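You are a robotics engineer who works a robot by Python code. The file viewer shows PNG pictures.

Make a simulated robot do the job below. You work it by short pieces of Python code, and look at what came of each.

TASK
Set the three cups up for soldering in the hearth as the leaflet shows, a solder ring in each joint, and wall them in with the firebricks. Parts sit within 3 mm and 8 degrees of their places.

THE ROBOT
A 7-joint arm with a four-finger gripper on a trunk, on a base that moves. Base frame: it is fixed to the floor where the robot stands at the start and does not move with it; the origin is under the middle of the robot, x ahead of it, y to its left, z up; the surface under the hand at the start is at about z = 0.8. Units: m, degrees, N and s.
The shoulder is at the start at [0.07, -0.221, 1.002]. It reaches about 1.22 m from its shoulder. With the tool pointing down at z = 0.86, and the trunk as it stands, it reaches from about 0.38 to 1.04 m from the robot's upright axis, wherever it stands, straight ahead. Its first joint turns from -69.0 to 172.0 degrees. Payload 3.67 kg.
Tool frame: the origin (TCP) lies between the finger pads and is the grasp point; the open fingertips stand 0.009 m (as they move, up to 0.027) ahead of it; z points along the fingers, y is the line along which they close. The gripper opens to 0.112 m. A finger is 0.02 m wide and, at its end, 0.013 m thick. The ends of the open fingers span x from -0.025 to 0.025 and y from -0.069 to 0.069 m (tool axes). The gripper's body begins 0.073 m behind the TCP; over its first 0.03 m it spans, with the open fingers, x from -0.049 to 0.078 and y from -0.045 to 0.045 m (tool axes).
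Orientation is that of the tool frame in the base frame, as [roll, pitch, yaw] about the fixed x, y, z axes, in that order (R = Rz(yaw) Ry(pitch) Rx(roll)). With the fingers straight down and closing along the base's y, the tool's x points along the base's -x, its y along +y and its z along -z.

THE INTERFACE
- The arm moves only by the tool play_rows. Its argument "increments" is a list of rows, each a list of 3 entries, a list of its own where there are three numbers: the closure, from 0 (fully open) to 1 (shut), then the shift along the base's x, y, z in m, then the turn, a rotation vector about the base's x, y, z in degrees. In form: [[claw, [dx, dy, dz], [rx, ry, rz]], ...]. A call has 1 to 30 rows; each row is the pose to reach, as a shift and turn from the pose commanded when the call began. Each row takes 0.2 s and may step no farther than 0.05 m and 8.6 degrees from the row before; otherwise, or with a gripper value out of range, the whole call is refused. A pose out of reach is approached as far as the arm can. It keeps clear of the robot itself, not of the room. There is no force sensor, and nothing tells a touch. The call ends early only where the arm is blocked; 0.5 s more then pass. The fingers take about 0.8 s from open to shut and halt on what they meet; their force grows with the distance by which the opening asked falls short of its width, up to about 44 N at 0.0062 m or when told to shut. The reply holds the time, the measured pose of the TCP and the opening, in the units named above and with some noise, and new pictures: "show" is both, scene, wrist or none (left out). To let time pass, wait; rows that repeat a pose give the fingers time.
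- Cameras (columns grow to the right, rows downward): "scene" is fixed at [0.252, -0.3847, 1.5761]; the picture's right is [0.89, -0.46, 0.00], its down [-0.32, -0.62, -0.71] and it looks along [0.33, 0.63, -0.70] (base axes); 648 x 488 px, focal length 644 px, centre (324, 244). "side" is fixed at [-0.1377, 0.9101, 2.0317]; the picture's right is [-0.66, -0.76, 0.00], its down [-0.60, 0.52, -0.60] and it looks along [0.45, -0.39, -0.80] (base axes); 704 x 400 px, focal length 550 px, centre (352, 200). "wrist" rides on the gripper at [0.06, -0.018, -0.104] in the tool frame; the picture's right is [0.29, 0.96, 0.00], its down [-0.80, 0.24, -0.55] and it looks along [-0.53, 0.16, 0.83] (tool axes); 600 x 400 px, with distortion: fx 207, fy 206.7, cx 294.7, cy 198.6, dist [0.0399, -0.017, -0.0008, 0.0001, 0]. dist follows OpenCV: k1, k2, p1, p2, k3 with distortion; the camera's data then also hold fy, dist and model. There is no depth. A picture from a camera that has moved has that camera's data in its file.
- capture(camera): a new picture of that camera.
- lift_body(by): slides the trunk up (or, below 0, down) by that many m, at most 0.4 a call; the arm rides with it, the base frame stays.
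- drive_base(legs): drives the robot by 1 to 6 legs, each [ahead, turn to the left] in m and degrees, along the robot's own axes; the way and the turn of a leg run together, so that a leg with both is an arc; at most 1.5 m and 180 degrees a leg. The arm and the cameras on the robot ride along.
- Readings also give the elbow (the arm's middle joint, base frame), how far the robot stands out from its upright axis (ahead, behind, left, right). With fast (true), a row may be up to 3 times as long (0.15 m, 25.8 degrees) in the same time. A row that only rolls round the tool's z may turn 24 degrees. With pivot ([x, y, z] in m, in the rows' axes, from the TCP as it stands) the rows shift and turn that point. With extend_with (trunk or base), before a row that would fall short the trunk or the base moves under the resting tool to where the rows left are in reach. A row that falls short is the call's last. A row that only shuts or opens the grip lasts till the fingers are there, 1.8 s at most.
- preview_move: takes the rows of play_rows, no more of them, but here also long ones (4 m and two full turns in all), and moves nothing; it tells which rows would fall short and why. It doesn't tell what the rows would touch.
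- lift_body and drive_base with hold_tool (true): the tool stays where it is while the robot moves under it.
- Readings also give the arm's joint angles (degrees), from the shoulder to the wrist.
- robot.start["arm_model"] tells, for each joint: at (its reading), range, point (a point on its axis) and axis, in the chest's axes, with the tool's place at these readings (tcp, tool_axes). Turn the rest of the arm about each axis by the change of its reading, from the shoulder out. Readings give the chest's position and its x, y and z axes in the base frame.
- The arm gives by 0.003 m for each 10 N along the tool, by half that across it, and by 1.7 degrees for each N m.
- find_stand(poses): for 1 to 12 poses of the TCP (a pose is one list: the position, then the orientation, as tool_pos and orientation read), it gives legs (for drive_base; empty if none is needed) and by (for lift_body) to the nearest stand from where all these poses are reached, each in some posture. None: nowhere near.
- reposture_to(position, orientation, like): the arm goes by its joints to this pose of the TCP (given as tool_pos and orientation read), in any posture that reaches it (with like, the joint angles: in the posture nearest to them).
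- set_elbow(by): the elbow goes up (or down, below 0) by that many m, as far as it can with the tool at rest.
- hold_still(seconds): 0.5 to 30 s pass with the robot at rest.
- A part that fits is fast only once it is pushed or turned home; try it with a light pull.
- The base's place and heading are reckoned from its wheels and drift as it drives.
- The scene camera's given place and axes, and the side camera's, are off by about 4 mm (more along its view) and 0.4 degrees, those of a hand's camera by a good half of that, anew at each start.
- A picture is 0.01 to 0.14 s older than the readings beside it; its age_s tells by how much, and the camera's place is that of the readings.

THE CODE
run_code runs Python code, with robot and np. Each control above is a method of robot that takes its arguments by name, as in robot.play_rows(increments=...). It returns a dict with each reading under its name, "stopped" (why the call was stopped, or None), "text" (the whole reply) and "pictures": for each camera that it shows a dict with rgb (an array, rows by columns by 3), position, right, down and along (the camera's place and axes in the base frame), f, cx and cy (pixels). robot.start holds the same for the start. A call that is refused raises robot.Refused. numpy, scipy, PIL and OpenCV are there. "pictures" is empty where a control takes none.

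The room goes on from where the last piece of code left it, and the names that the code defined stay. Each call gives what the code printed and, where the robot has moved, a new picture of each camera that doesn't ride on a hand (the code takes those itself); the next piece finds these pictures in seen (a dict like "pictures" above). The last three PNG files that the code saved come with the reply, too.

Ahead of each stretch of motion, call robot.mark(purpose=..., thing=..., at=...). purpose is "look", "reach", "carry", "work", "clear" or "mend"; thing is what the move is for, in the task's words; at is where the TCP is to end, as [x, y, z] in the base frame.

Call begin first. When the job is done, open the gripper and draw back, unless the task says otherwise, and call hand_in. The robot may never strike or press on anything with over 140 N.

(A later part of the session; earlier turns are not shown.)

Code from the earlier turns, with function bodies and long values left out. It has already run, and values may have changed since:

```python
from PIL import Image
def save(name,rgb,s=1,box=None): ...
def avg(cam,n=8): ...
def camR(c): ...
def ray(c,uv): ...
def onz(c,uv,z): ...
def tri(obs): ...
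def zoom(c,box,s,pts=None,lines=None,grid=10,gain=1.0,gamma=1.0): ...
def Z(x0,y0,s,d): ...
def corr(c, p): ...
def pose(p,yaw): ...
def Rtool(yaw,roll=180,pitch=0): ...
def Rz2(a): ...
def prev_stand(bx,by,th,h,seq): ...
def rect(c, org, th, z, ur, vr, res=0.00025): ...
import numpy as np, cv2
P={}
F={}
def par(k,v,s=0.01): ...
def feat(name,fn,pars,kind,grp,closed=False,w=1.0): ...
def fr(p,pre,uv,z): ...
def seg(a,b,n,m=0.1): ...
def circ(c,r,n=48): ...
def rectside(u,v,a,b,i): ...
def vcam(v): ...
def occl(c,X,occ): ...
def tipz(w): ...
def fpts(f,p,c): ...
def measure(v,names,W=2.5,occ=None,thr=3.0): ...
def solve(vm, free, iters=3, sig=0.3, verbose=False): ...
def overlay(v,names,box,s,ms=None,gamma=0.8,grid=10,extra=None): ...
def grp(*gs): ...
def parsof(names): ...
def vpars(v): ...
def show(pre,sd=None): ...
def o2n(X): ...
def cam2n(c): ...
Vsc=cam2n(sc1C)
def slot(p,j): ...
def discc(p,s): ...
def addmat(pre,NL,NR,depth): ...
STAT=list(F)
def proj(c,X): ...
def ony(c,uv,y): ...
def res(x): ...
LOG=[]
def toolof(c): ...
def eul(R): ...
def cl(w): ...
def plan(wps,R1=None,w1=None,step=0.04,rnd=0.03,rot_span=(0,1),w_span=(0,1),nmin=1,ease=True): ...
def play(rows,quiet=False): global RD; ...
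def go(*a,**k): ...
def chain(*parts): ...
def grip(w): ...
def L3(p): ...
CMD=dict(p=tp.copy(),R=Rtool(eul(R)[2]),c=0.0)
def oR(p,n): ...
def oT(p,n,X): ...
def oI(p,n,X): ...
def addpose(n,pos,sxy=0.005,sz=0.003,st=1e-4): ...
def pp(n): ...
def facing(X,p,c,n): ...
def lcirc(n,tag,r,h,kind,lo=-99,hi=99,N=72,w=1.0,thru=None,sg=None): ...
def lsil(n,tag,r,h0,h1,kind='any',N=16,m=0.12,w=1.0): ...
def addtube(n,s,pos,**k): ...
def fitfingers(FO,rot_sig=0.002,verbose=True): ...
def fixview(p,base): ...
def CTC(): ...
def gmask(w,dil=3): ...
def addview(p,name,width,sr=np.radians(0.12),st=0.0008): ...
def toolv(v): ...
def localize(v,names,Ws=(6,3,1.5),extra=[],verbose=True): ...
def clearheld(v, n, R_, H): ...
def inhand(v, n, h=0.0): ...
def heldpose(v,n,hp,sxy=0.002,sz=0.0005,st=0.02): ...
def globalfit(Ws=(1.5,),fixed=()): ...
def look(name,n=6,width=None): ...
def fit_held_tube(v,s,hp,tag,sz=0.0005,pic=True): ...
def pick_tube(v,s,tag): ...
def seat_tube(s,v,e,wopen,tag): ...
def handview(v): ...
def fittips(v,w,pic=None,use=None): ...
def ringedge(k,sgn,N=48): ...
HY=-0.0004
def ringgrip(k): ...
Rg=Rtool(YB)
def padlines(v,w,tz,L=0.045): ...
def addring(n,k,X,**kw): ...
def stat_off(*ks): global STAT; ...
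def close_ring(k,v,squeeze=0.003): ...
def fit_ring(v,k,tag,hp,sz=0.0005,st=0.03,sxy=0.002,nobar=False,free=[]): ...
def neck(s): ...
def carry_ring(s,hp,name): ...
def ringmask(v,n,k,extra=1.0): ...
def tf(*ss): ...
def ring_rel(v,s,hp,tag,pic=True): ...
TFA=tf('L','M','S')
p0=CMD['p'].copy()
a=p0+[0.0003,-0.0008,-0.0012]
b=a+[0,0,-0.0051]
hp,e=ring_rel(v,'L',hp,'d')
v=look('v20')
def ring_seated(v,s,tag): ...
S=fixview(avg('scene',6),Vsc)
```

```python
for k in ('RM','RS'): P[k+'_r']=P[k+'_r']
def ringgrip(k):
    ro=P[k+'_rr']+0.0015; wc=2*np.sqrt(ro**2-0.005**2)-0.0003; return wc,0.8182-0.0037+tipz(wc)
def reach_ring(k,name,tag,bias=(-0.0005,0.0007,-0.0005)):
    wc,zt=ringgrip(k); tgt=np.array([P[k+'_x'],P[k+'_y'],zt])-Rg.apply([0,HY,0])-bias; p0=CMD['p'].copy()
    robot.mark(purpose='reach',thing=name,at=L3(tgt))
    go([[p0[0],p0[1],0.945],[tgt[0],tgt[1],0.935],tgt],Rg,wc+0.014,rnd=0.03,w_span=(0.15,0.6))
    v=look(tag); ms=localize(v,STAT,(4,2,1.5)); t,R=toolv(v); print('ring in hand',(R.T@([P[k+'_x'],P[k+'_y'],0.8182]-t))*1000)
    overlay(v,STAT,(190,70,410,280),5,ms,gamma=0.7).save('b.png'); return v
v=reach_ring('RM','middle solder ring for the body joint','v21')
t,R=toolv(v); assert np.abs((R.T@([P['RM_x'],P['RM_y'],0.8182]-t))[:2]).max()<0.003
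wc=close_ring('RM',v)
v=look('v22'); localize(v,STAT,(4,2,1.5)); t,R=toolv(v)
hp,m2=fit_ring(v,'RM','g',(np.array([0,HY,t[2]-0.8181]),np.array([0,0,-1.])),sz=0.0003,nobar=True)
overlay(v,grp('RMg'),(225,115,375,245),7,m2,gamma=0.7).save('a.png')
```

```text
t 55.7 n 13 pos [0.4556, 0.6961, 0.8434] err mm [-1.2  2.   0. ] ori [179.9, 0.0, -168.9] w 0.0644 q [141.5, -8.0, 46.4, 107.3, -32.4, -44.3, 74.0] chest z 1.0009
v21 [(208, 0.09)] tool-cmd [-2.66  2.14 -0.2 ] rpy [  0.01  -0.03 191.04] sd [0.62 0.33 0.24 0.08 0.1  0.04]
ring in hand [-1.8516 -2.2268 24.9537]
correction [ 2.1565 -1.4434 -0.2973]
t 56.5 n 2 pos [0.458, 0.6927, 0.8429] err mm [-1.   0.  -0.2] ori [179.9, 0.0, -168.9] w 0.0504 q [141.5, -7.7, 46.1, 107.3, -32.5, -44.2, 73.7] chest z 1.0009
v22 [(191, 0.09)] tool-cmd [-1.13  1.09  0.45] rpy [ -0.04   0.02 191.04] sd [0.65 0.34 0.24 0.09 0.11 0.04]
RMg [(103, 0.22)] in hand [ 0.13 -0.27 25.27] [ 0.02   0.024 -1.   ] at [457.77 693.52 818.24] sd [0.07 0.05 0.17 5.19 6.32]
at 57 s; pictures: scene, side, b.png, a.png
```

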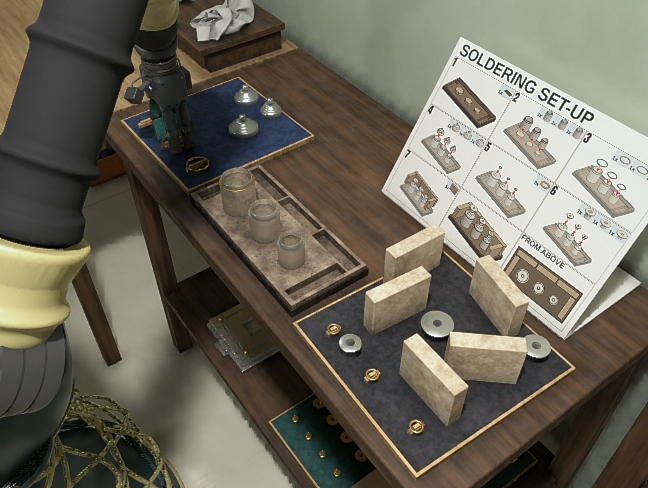

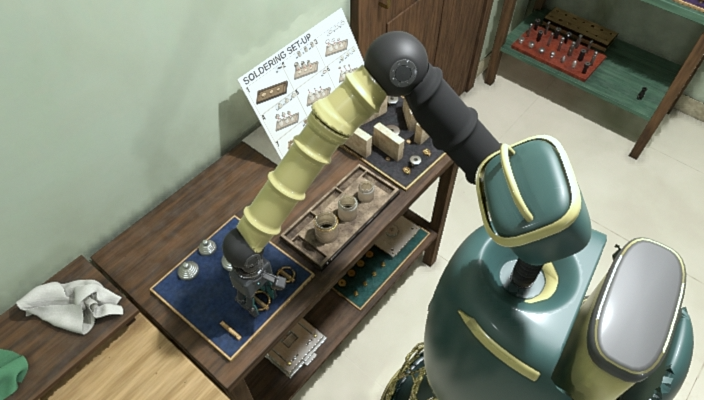

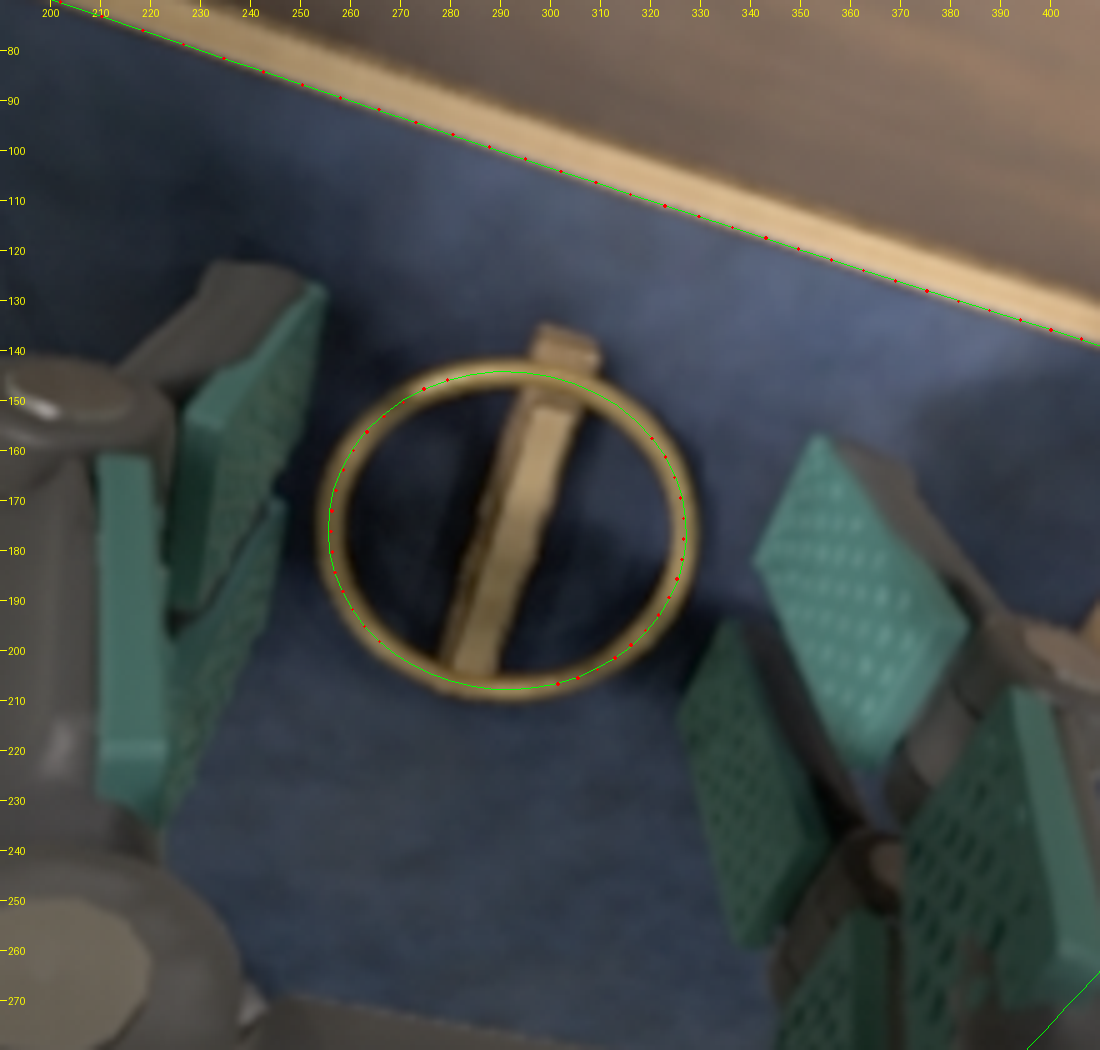

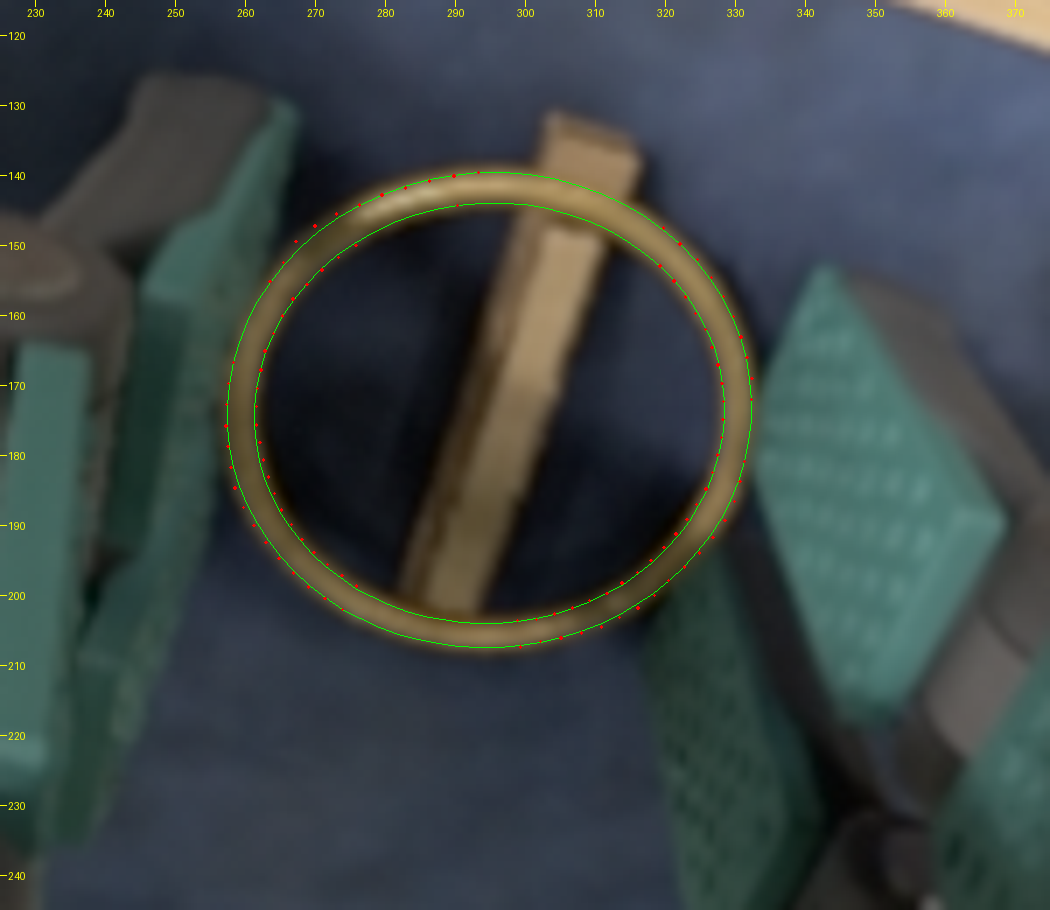

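```python
for c,r in LOG: print(r['time_s'],r['robot x, y, heading'],r['chest position'],np.round(np.degrees(np.arctan2(r['chest axes'][0][1],r['chest axes'][0][0])),2),r['chest axes'][2],((np.array(r['tool_pos'])-c['p'])*1000).round(1))
def neck(s): return np.array([P['T'+s+'1_x'],P['T'+s+'1_y'],P['h_z']+P['sT'+s+'_H']])
def soft(p,d=(0.003,0.0)):
    return [(None,np.array(p)+[0,0,k],None) for k in d]
def transit(wps,R1=None,w1=None,tail=(0.004,0.001,0.0),**k):
    # eased path whose last millimetres are taken slowly
    wps=[np.array(p,float) for p in wps]; end=wps[-1]; rows=plan(wps[:-1]+[end+[0,0,tail[0]]],R1,w1,**k); c,_,R=rows[-1]
    return rows+[(c,end+[0,0,d],R) for d in tail[1:]]
def carry_ring(s,hp,name,bias=(-0.0005,0.0004,0.0005)):
    N=neck(s); p0=CMD['p'].copy(); hov=N+[0,0,0.004+hp[0][2]]-CMD['R'].apply(hp[0]*[1,1,0])-bias; zc=0.886+0.03+0.028
    robot.mark(purpose='carry',thing=name,at=L3(hov-[0,0,0.007]))
    keep=dict(CMD); rows=plan([p0+[0,0,0.006]]); CMD['p']=rows[-1][1]
    rows+=transit([[p0[0],p0[1],zc],[hov[0],hov[1],zc],hov],rnd=0.04); CMD.update(keep); play(rows)
carry_ring('M',hp,'middle solder ring for the body joint')
v=look('v23'); hp,e=ring_rel(v,'M',hp,'h')
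```

```text
13.7 [-0.0205, 0.3311, 18.3] [-0.0196, 0.331, 1.0025] 18.17 [0.0002, 0.0001, 1.0] [ 1.8 -0.2 -0.1]
15.7 [-0.0205, 0.3311, 18.3] [-0.0196, 0.3308, 1.0025] 18.17 [0.0002, -0.0001, 1.0] [ 1.4  0.2 -0.2]
19.7 [-0.0205, 0.3311, 18.3] [-0.0197, 0.3305, 1.0024] 18.16 [0.0001, -0.0003, 1.0] [ 0.1 -0.7 -1.6]
21.2 [-0.0205, 0.3311, 18.3] [-0.0195, 0.3305, 1.0023] 18.16 [0.0004, -0.0003, 1.0] [0.5 0.  0.5]
21.9 [-0.0205, 0.3311, 18.3] [-0.0196, 0.3306, 1.0024] 18.17 [0.0002, -0.0003, 1.0] [ 1.8 -0.1  1. ]
24.6 [-0.0205, 0.3311, 18.3] [-0.0198, 0.3308, 1.0027] 18.17 [0.0, -0.0001, 1.0] [-0.1 -0.2 -0.4]
26.3 [-0.0205, 0.3311, 18.3] [-0.0197, 0.3309, 1.002] 18.17 [0.0002, 0.0, 1.0] [-0.   0.2  0.2]
30.2 [-0.0205, 0.3311, 18.3] [-0.0197, 0.3306, 1.002] 18.16 [0.0002, -0.0002, 1.0] [-0.4 -0.6 -1. ]
31.8 [-0.0205, 0.3311, 18.3] [-0.0196, 0.3305, 1.0023] 18.17 [0.0003, -0.0004, 1.0] [-0.8  1.4 -0. ]
35.5 [-0.0205, 0.3311, 18.3] [-0.0196, 0.3307, 1.0024] 18.17 [0.0003, -0.0001, 1.0] [ 1.3  0.2 -0.4]
39.2 [-0.0205, 0.331, 18.3] [-0.0197, 0.3307, 1.0027] 18.16 [0.0002, -0.0001, 1.0] [ 0.6  0.1 -0.1]
40.9 [-0.0205, 0.3311, 18.3] [-0.0196, 0.3305, 1.0027] 18.17 [0.0003, -0.0004, 1.0] [ 0.4 -0.3  0.4]
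46.0 [-0.0205, 0.3311, 18.3] [-0.0198, 0.3308, 1.0019] 18.17 [0.0001, -0.0001, 1.0] [ 0.1  0.4 -0.9]
46.7 [-0.0205, 0.3311, 18.3] [-0.0198, 0.331, 1.002] 18.17 [0.0, 0.0001, 1.0] [0.  0.2 0.3]
50.5 [-0.0205, 0.331, 18.3] [-0.02, 0.3303, 1.001] 18.16 [0.0002, -0.0001, 1.0] [-0.4 -0.6  1. ]
51.2 [-0.0205, 0.3311, 18.3] [-0.0199, 0.3301, 1.001] 18.17 [0.0003, -0.0002, 1.0] [ 0.5 -1.1  0.5]
52.1 [-0.0205, 0.3311, 18.3] [-0.0203, 0.33, 1.0012] 18.17 [-0.0001, -0.0003, 1.0] [ 0.2 -0.4  2.3]
52.7 [-0.0205, 0.3311, 18.3] [-0.0198, 0.3302, 1.0009] 18.17 [0.0004, -0.0002, 1.0] [ 0.7  0.1 -0.6]
55.7 [-0.0205, 0.3311, 18.3] [-0.0206, 0.3304, 1.0009] 18.17 [0.0004, -0.0002, 1.0] [-1.2  2.   0. ]
56.5 [-0.0205, 0.3311, 18.3] [-0.0207, 0.3305, 1.0009] 18.17 [0.0003, 0.0, 1.0] [-1.   0.  -0.2]
t 60.6 n 19 pos [0.5168, 0.3659, 0.9052] err mm [ 0.2  1.2 -1. ] ori [179.9, 0.0, -168.9] w 0.0504 q [157.2, 24.7, 28.6, 131.8, -45.1, -47.5, 61.8] chest z 1.0013
v23 [(633, 0.17)] tool-cmd [-1.19  0.78  0.46] rpy [ -0.17  -0.03 191.04] sd [0.27 0.14 0.15 0.05 0.06 0.02]
RMh [(126, 0.25)] in hand [ 0.02 -0.18 25.02] [ 0.015  0.035 -0.999] at [515.41 365.36 881.61] sd [0.08 0.06 0.2  5.84 5.28]
ring - neck top [-0.62  0.56  4.34]
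at 61 s; pictures: scene, side, a.png
```

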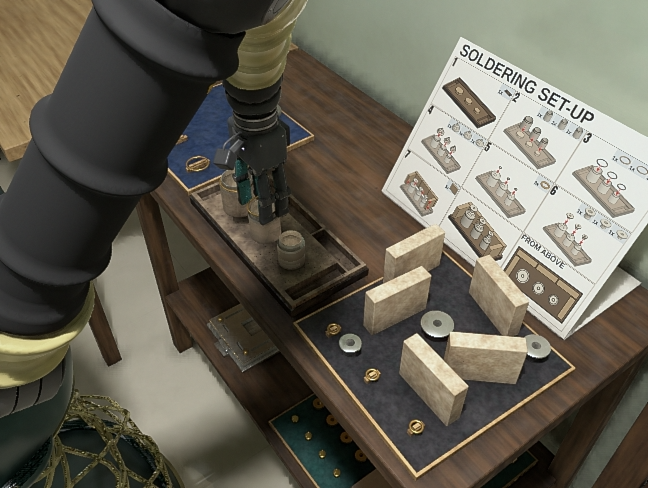

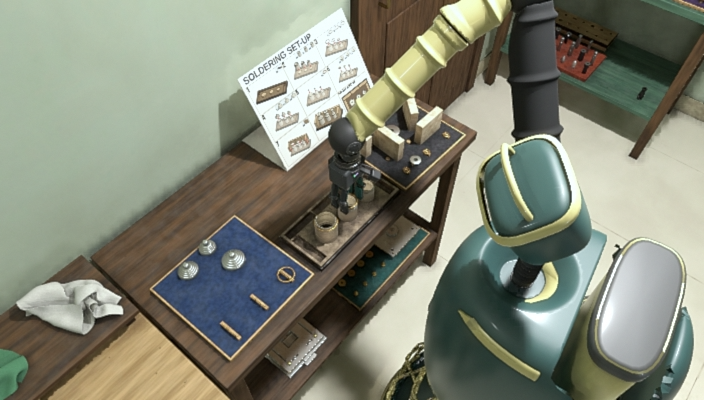

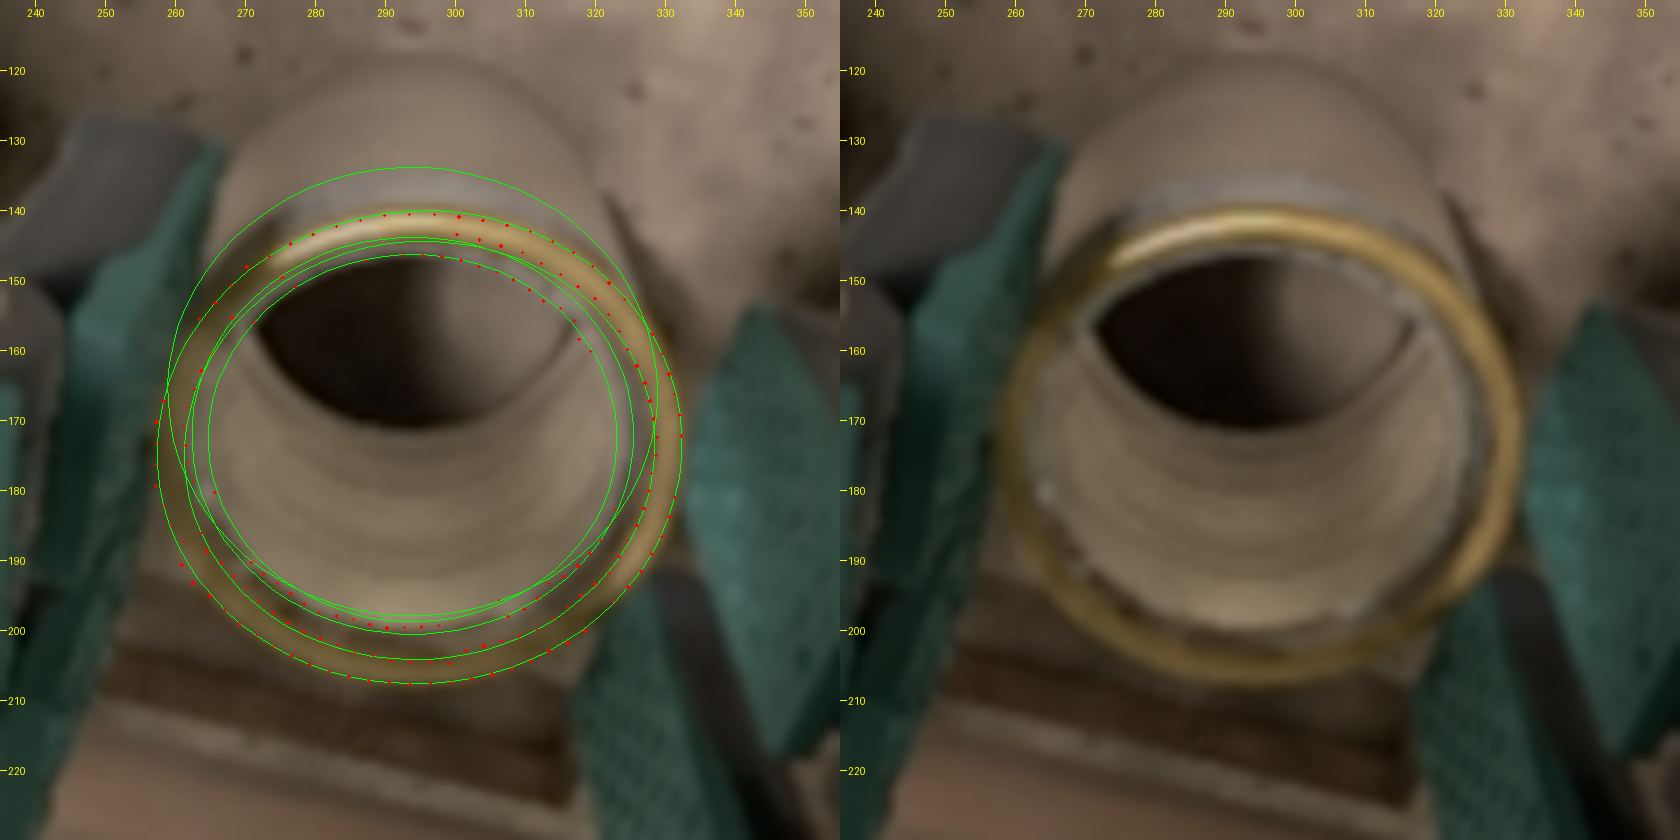

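```python
def lower_ring(e,depth=0.0028):
    p0=CMD['p'].copy(); a=p0-[e[0],e[1],max(e[2]-0.0025,0.0005)]; b=np.array([a[0],a[1],p0[2]-e[2]-depth-0.0003])
    play([(CMD['c'],a,CMD['R']),(CMD['c'],(a+b)/2,CMD['R']),(CMD['c'],b,CMD['R'])])
lower_ring(e)
v=look('v24'); hp2,e=ring_rel(v,'M',hp,'d')
```

```text
t 61.5 n 3 pos [0.5174, 0.3633, 0.8978] err mm [ 0.2 -0.8 -0.9] ori [179.9, 0.0, -168.9] w 0.0504 q [156.7, 24.4, 28.1, 132.0, -45.7, -46.6, 61.9] chest z 1.0013
v24 [(597, 0.15)] tool-cmd [-0.51  0.69  0.5 ] rpy [ -0.19  -0.04 191.04] sd [0.26 0.14 0.16 0.05 0.05 0.02]
RMd [(114, 0.26)] in hand [-0.11 -0.09 24.64] [ 0.014  0.004 -1.   ] at [516.8  364.83 874.58] sd [0.09 0.07 0.22 6.22 5.66]
ring - neck top [ 0.77  0.03 -2.69]
at 62 s; pictures: scene, side, a.png
```

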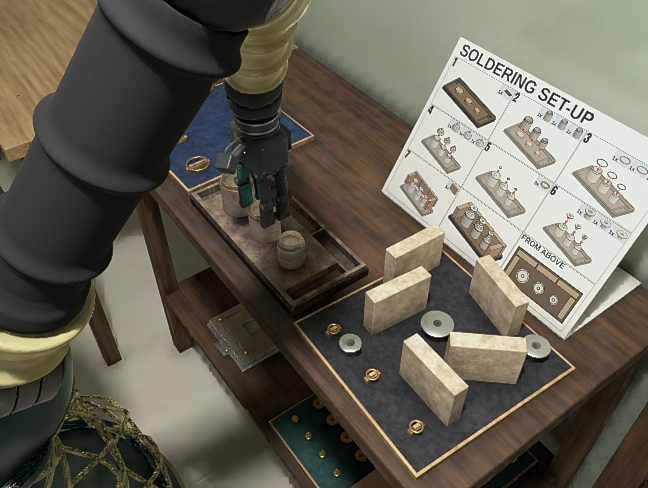

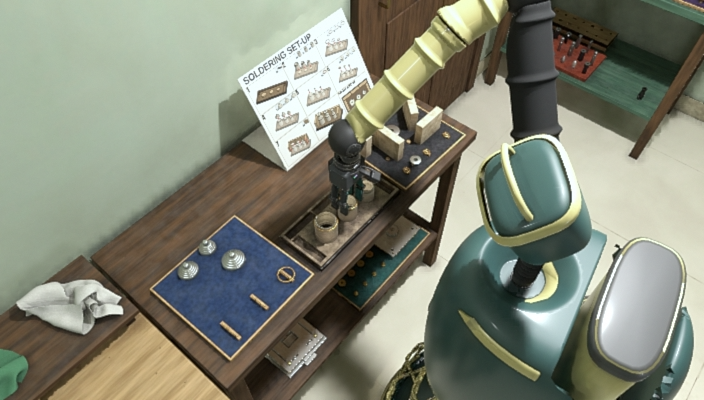

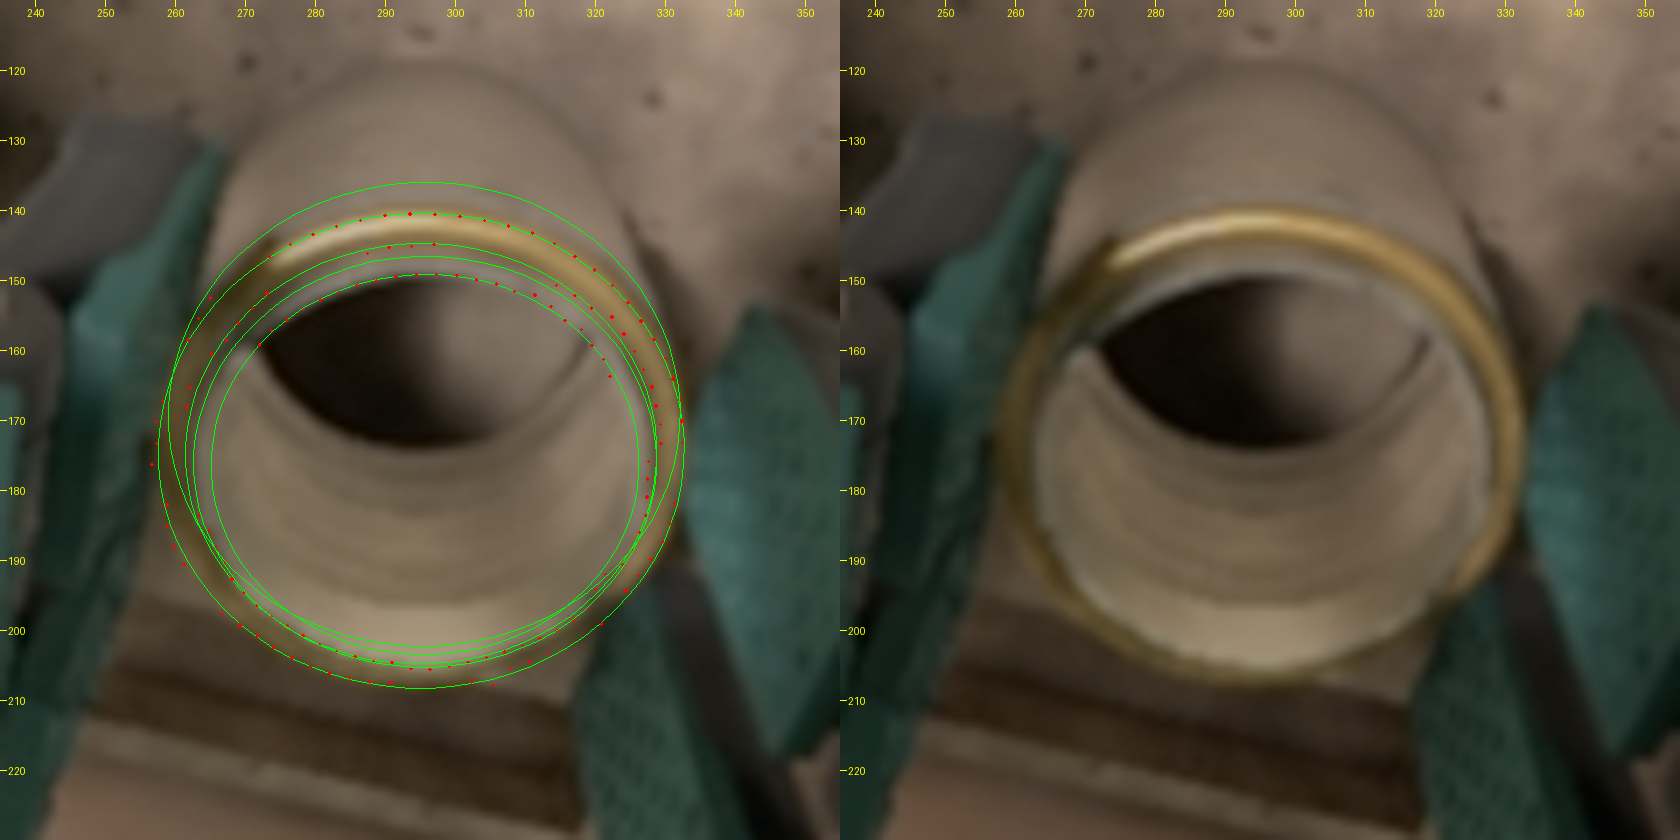

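```python
robot.mark(purpose='clear',thing='middle solder ring for the body joint',at=L3(CMD['p']+[0,0,0.04]))
grip(0.057)
v=look('v25'); ring_seated(v,'M','1'); Image.open('a.png').save('c.png')
assert -0.008<P['RM1_z']-P['h_z']-P['sTM_H']<-0.004
def reach_ring(k,name,tag,bias=(-0.0008,0.0009,0.0003)):
    wc,zt=ringgrip(k); tgt=np.array([P[k+'_x'],P[k+'_y'],zt])-Rg.apply([0,HY,0])-bias; p0=CMD['p'].copy()
    robot.mark(purpose='reach',thing=name,at=L3(tgt))
    play(transit([[p0[0],p0[1],0.95],[tgt[0],tgt[1],0.94],tgt],Rg,wc+0.014,rnd=0.03,w_span=(0.15,0.6)))
    v=look(tag); ms=localize(v,STAT,(4,2,1.5)); t,R=toolv(v); print('ring in hand',(R.T@([P[k+'_x'],P[k+'_y'],0.8182]-t))*1000)
    overlay(v,STAT,(190,70,410,280),5,ms,gamma=0.7).save('b.png'); return v
v=reach_ring('RS','small solder ring for the body joint','v26')
t,R=toolv(v); assert np.abs((R.T@([P['RS_x'],P['RS_y'],0.8182]-t))[:2]).max()<0.003
wc=close_ring('RS',v)
v=look('v27'); localize(v,STAT,(4,2,1.5)); t,R=toolv(v)
hp,m2=fit_ring(v,'RS','g',(np.array([0,HY,t[2]-0.8181]),np.array([0,0,-1.])),sz=0.0003,nobar=True)
overlay(v,grp('RSg'),(225,115,375,245),7,m2,gamma=0.7).save('a.png')
```

```text
t 62.1 n 1 pos [0.5176, 0.363, 0.8977] err mm [ 0.4 -1.1 -1. ] ori [179.8, 0.0, -168.9] w 0.0569 q [156.6, 24.4, 28.1, 132.0, -45.7, -46.6, 61.9] chest z 1.0013
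v25 [(536, 0.16)] tool-cmd [-0.21  0.42 -0.31] rpy [ -0.2   -0.06 191.03] sd [0.27 0.15 0.16 0.05 0.06 0.02]
RM1 [(35, 0.1)] rel. body [ 0.21  0.09 -6.15] tilt [-1.5  1.2]
t 65.3 n 15 pos [0.4766, 0.5997, 0.844] err mm [ 1.5 -1.   0.5] ori [179.9, 0.1, -168.9] w 0.0562 q [144.4, -0.4, 41.8, 116.8, -35.9, -40.7, 72.0] chest z 1.0012
v26 [(240, 0.1)] tool-cmd [0.96 0.86 1.38] rpy [ -0.14   0.04 190.99] sd [0.74 0.22 0.17 0.05 0.13 0.03]
ring in hand [ 1.7379 -0.0931 26.6671]
correction [-1.7582  0.0368 -1.083 ]
t 66.2 n 2 pos [0.4731, 0.6005, 0.8425] err mm [-0.2 -0.3  0.1] ori [179.9, 0.1, -168.9] w 0.0419 q [144.5, -0.6, 41.9, 116.9, -35.8, -40.5, 72.2] chest z 1.0012
v27 [(216, 0.1)] tool-cmd [0.49 1.15 0.78] rpy [ -0.14   0.09 190.99] sd [0.89 0.22 0.18 0.07 0.16 0.04]
RSg [(103, 0.32)] in hand [-0.63 -0.32 24.7 ] [ 0.03   0.014 -0.999] at [474.51 601.78 818.49] sd [0.09 0.06 0.2  7.28 9.01]
at 66 s; pictures: scene, side, c.png, b.png, a.png
```

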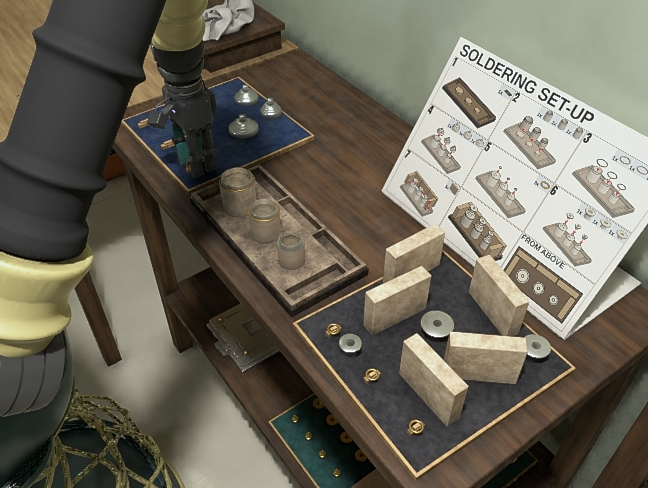

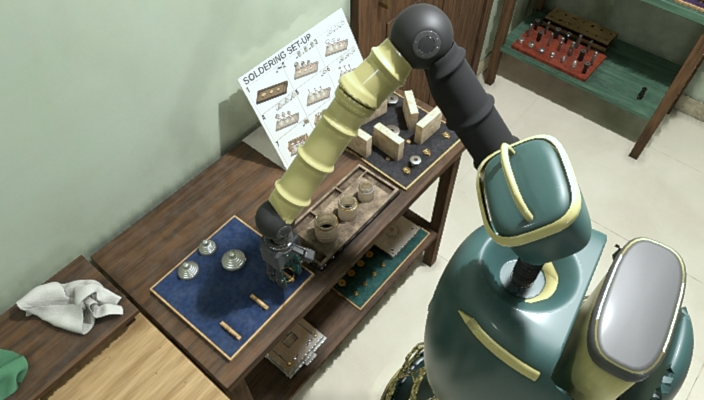

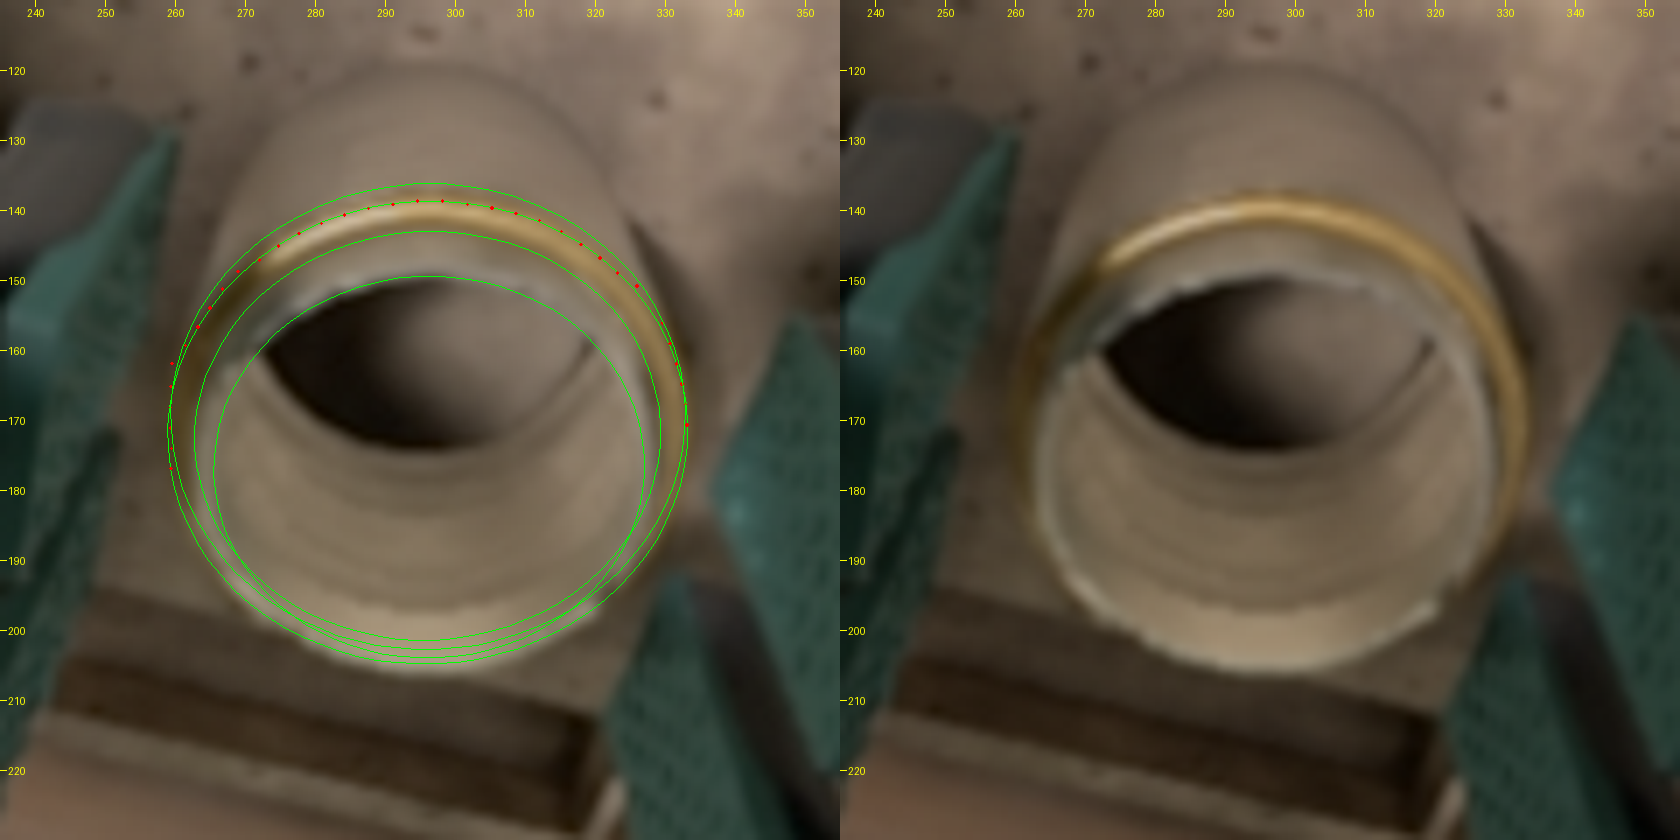

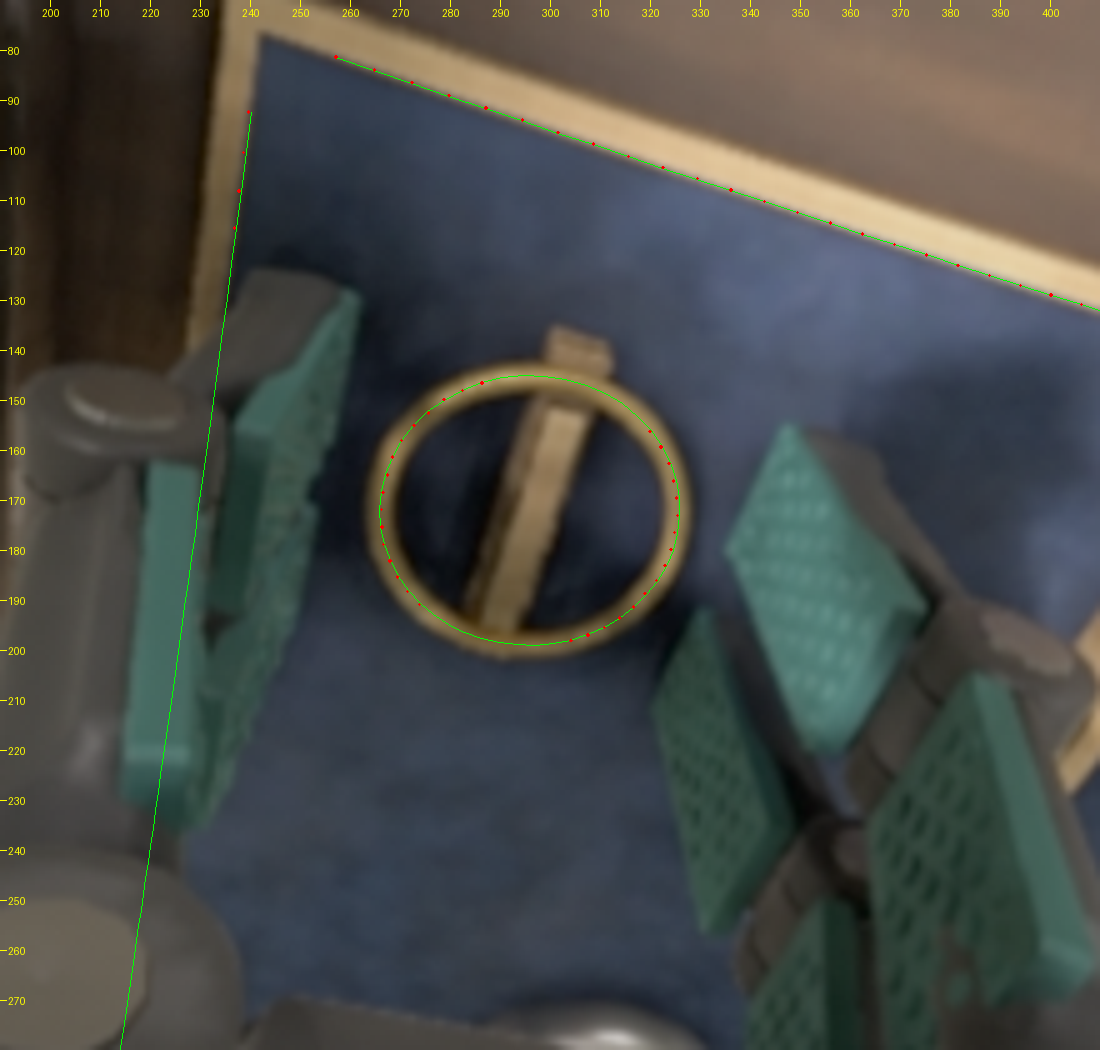

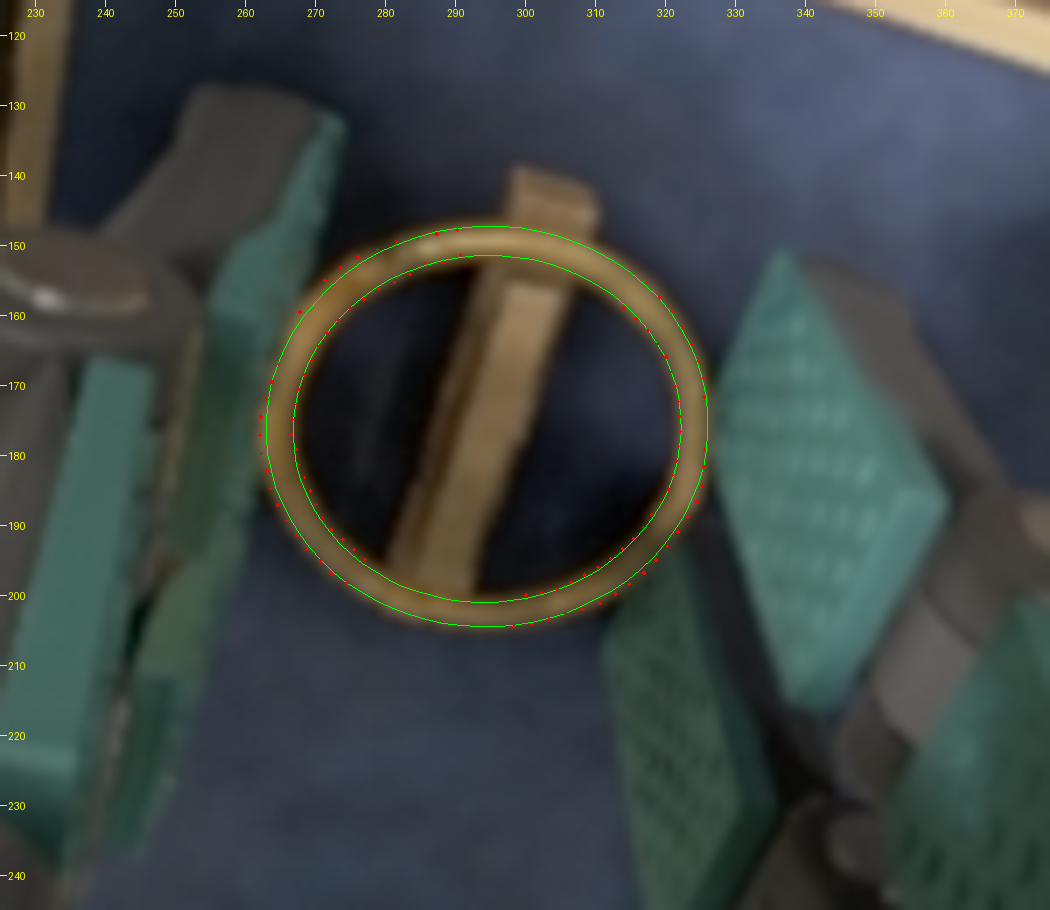

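```python
hp=(np.array([-0.0006,-0.0003,0.0249]),hp[1])
carry_ring('S',hp,'small solder ring for the body joint')
v=look('v28'); hp,e=ring_rel(v,'S',hp,'h'); save('b.png',v['rgb'],2)
```

```text
t 70.3 n 19 pos [0.5294, 0.2887, 0.8972] err mm [ 0.2  0.8 -0.2] ori [179.9, 0.1, -168.9] w 0.0419 q [160.9, 32.3, 21.0, 134.6, -50.7, -49.4, 58.0] chest z 1.0012
v28 [(576, 0.19)] tool-cmd [-0.33  1.24 -0.17] rpy [ -0.2    0.08 191.05] sd [0.29 0.16 0.17 0.05 0.06 0.02]
RSh [(127, 0.29)] in hand [-0.91 -0.15 24.5 ] [ 0.016  0.039 -0.999] at [529.8  289.3  872.72] sd [0.1  0.07 0.23 7.02 7.09]
ring - neck top [0.47 1.14 3.84]
at 70 s; pictures: scene, side, a.png, b.png
```

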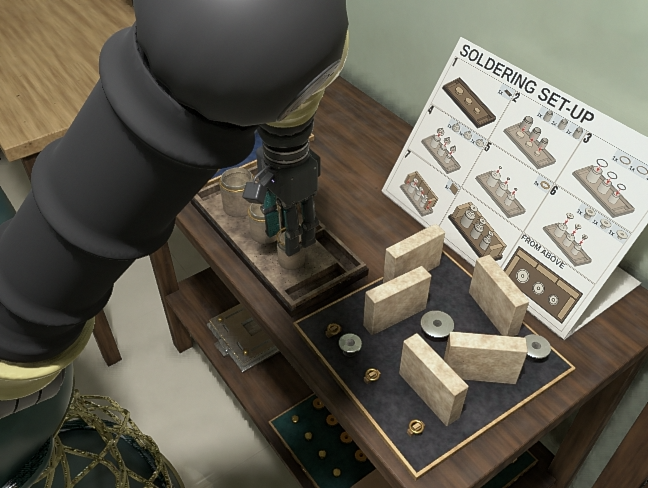

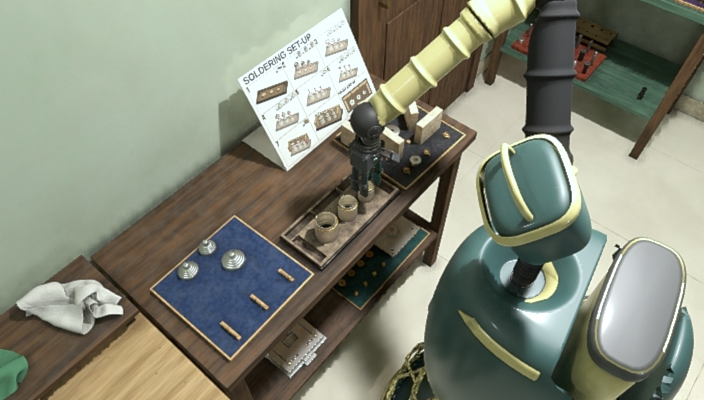

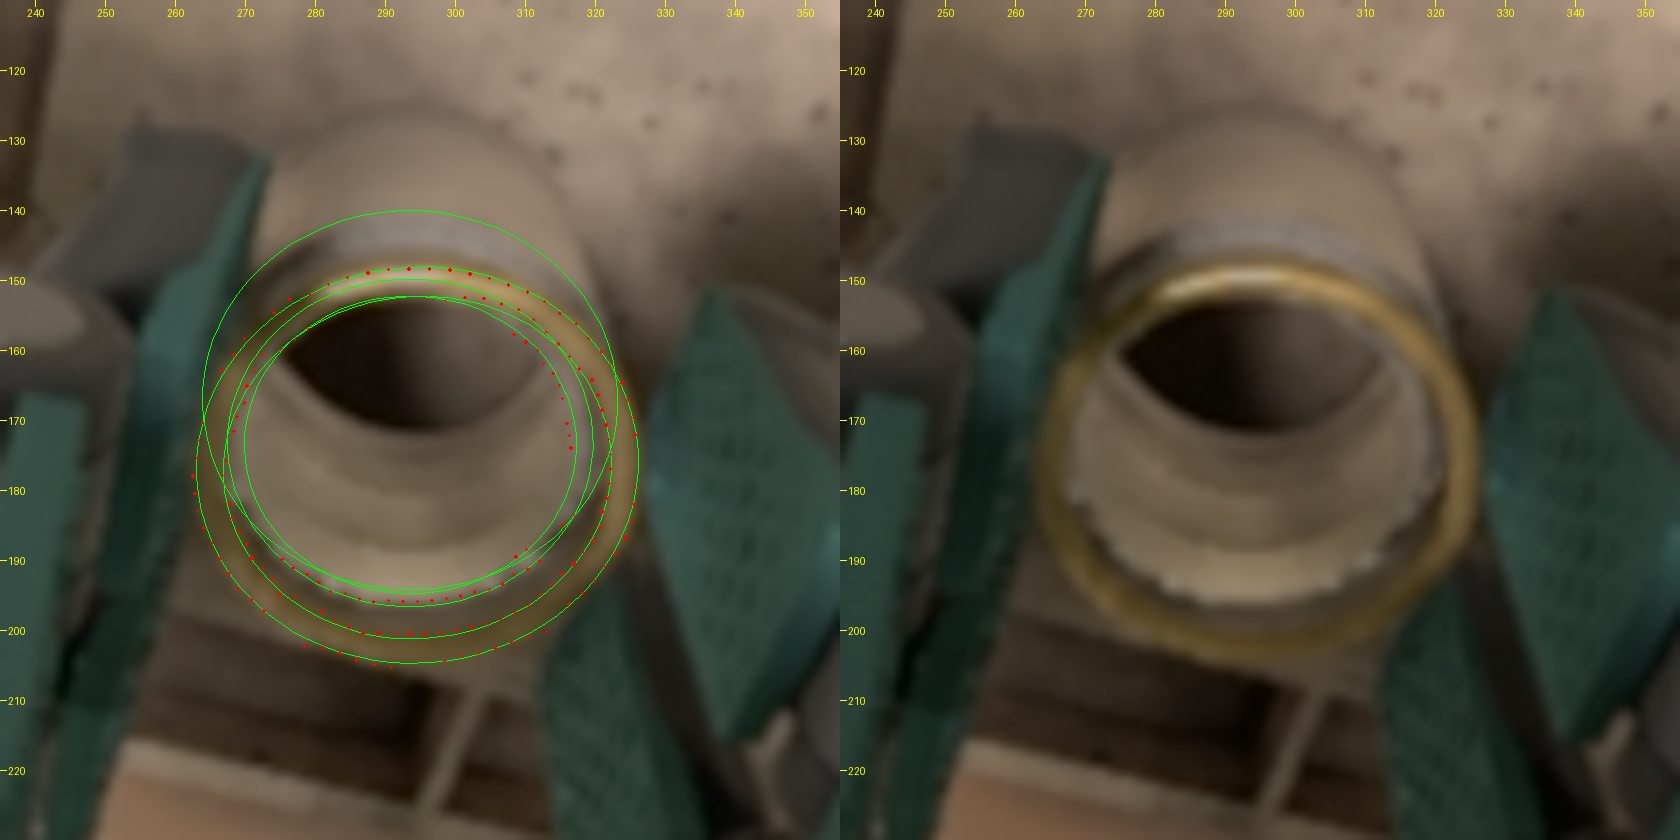

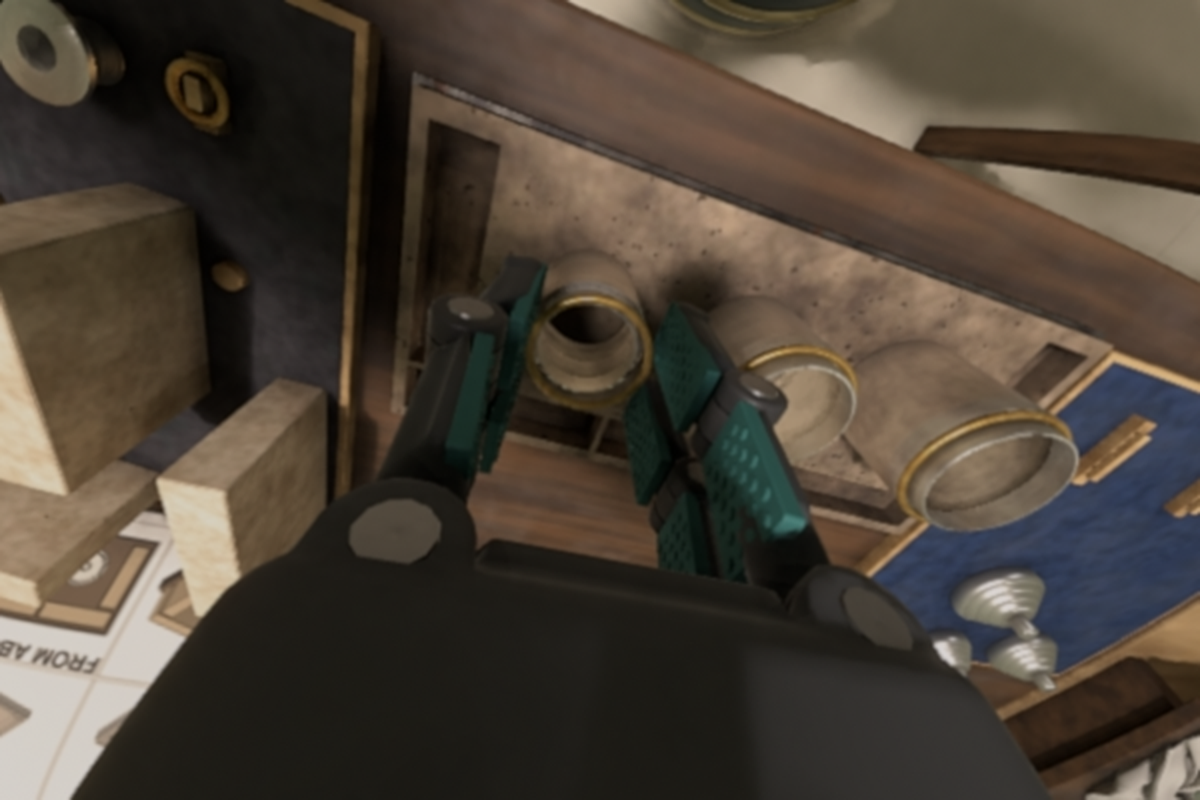

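```python
lower_ring(e+[0.0003,-0.0001,0],depth=0.002)
v=look('v29'); hp2,e=ring_rel(v,'S',hp,'d')
```

```text
t 71.3 n 3 pos [0.5289, 0.2865, 0.89] err mm [ 0.5 -0.4 -1.2] ori [179.8, 0.1, -168.9] w 0.0419 q [160.5, 32.1, 20.5, 134.9, -51.3, -48.5, 58.3] chest z 1.0012
v29 [(548, 0.19)] tool-cmd [-0.49  1.02  0.05] rpy [ -0.19   0.11 191.07] sd [0.28 0.16 0.17 0.05 0.05 0.02]
RSd [(120, 0.35)] in hand [-1.01 -0.07 24.17] [ 0.039  0.02  -0.999] at [528.97 288.13 867.13] sd [0.11 0.08 0.24 7.81 7.75]
ring - neck top [-0.37 -0.03 -1.75]
at 71 s; pictures: scene, side, a.png
```

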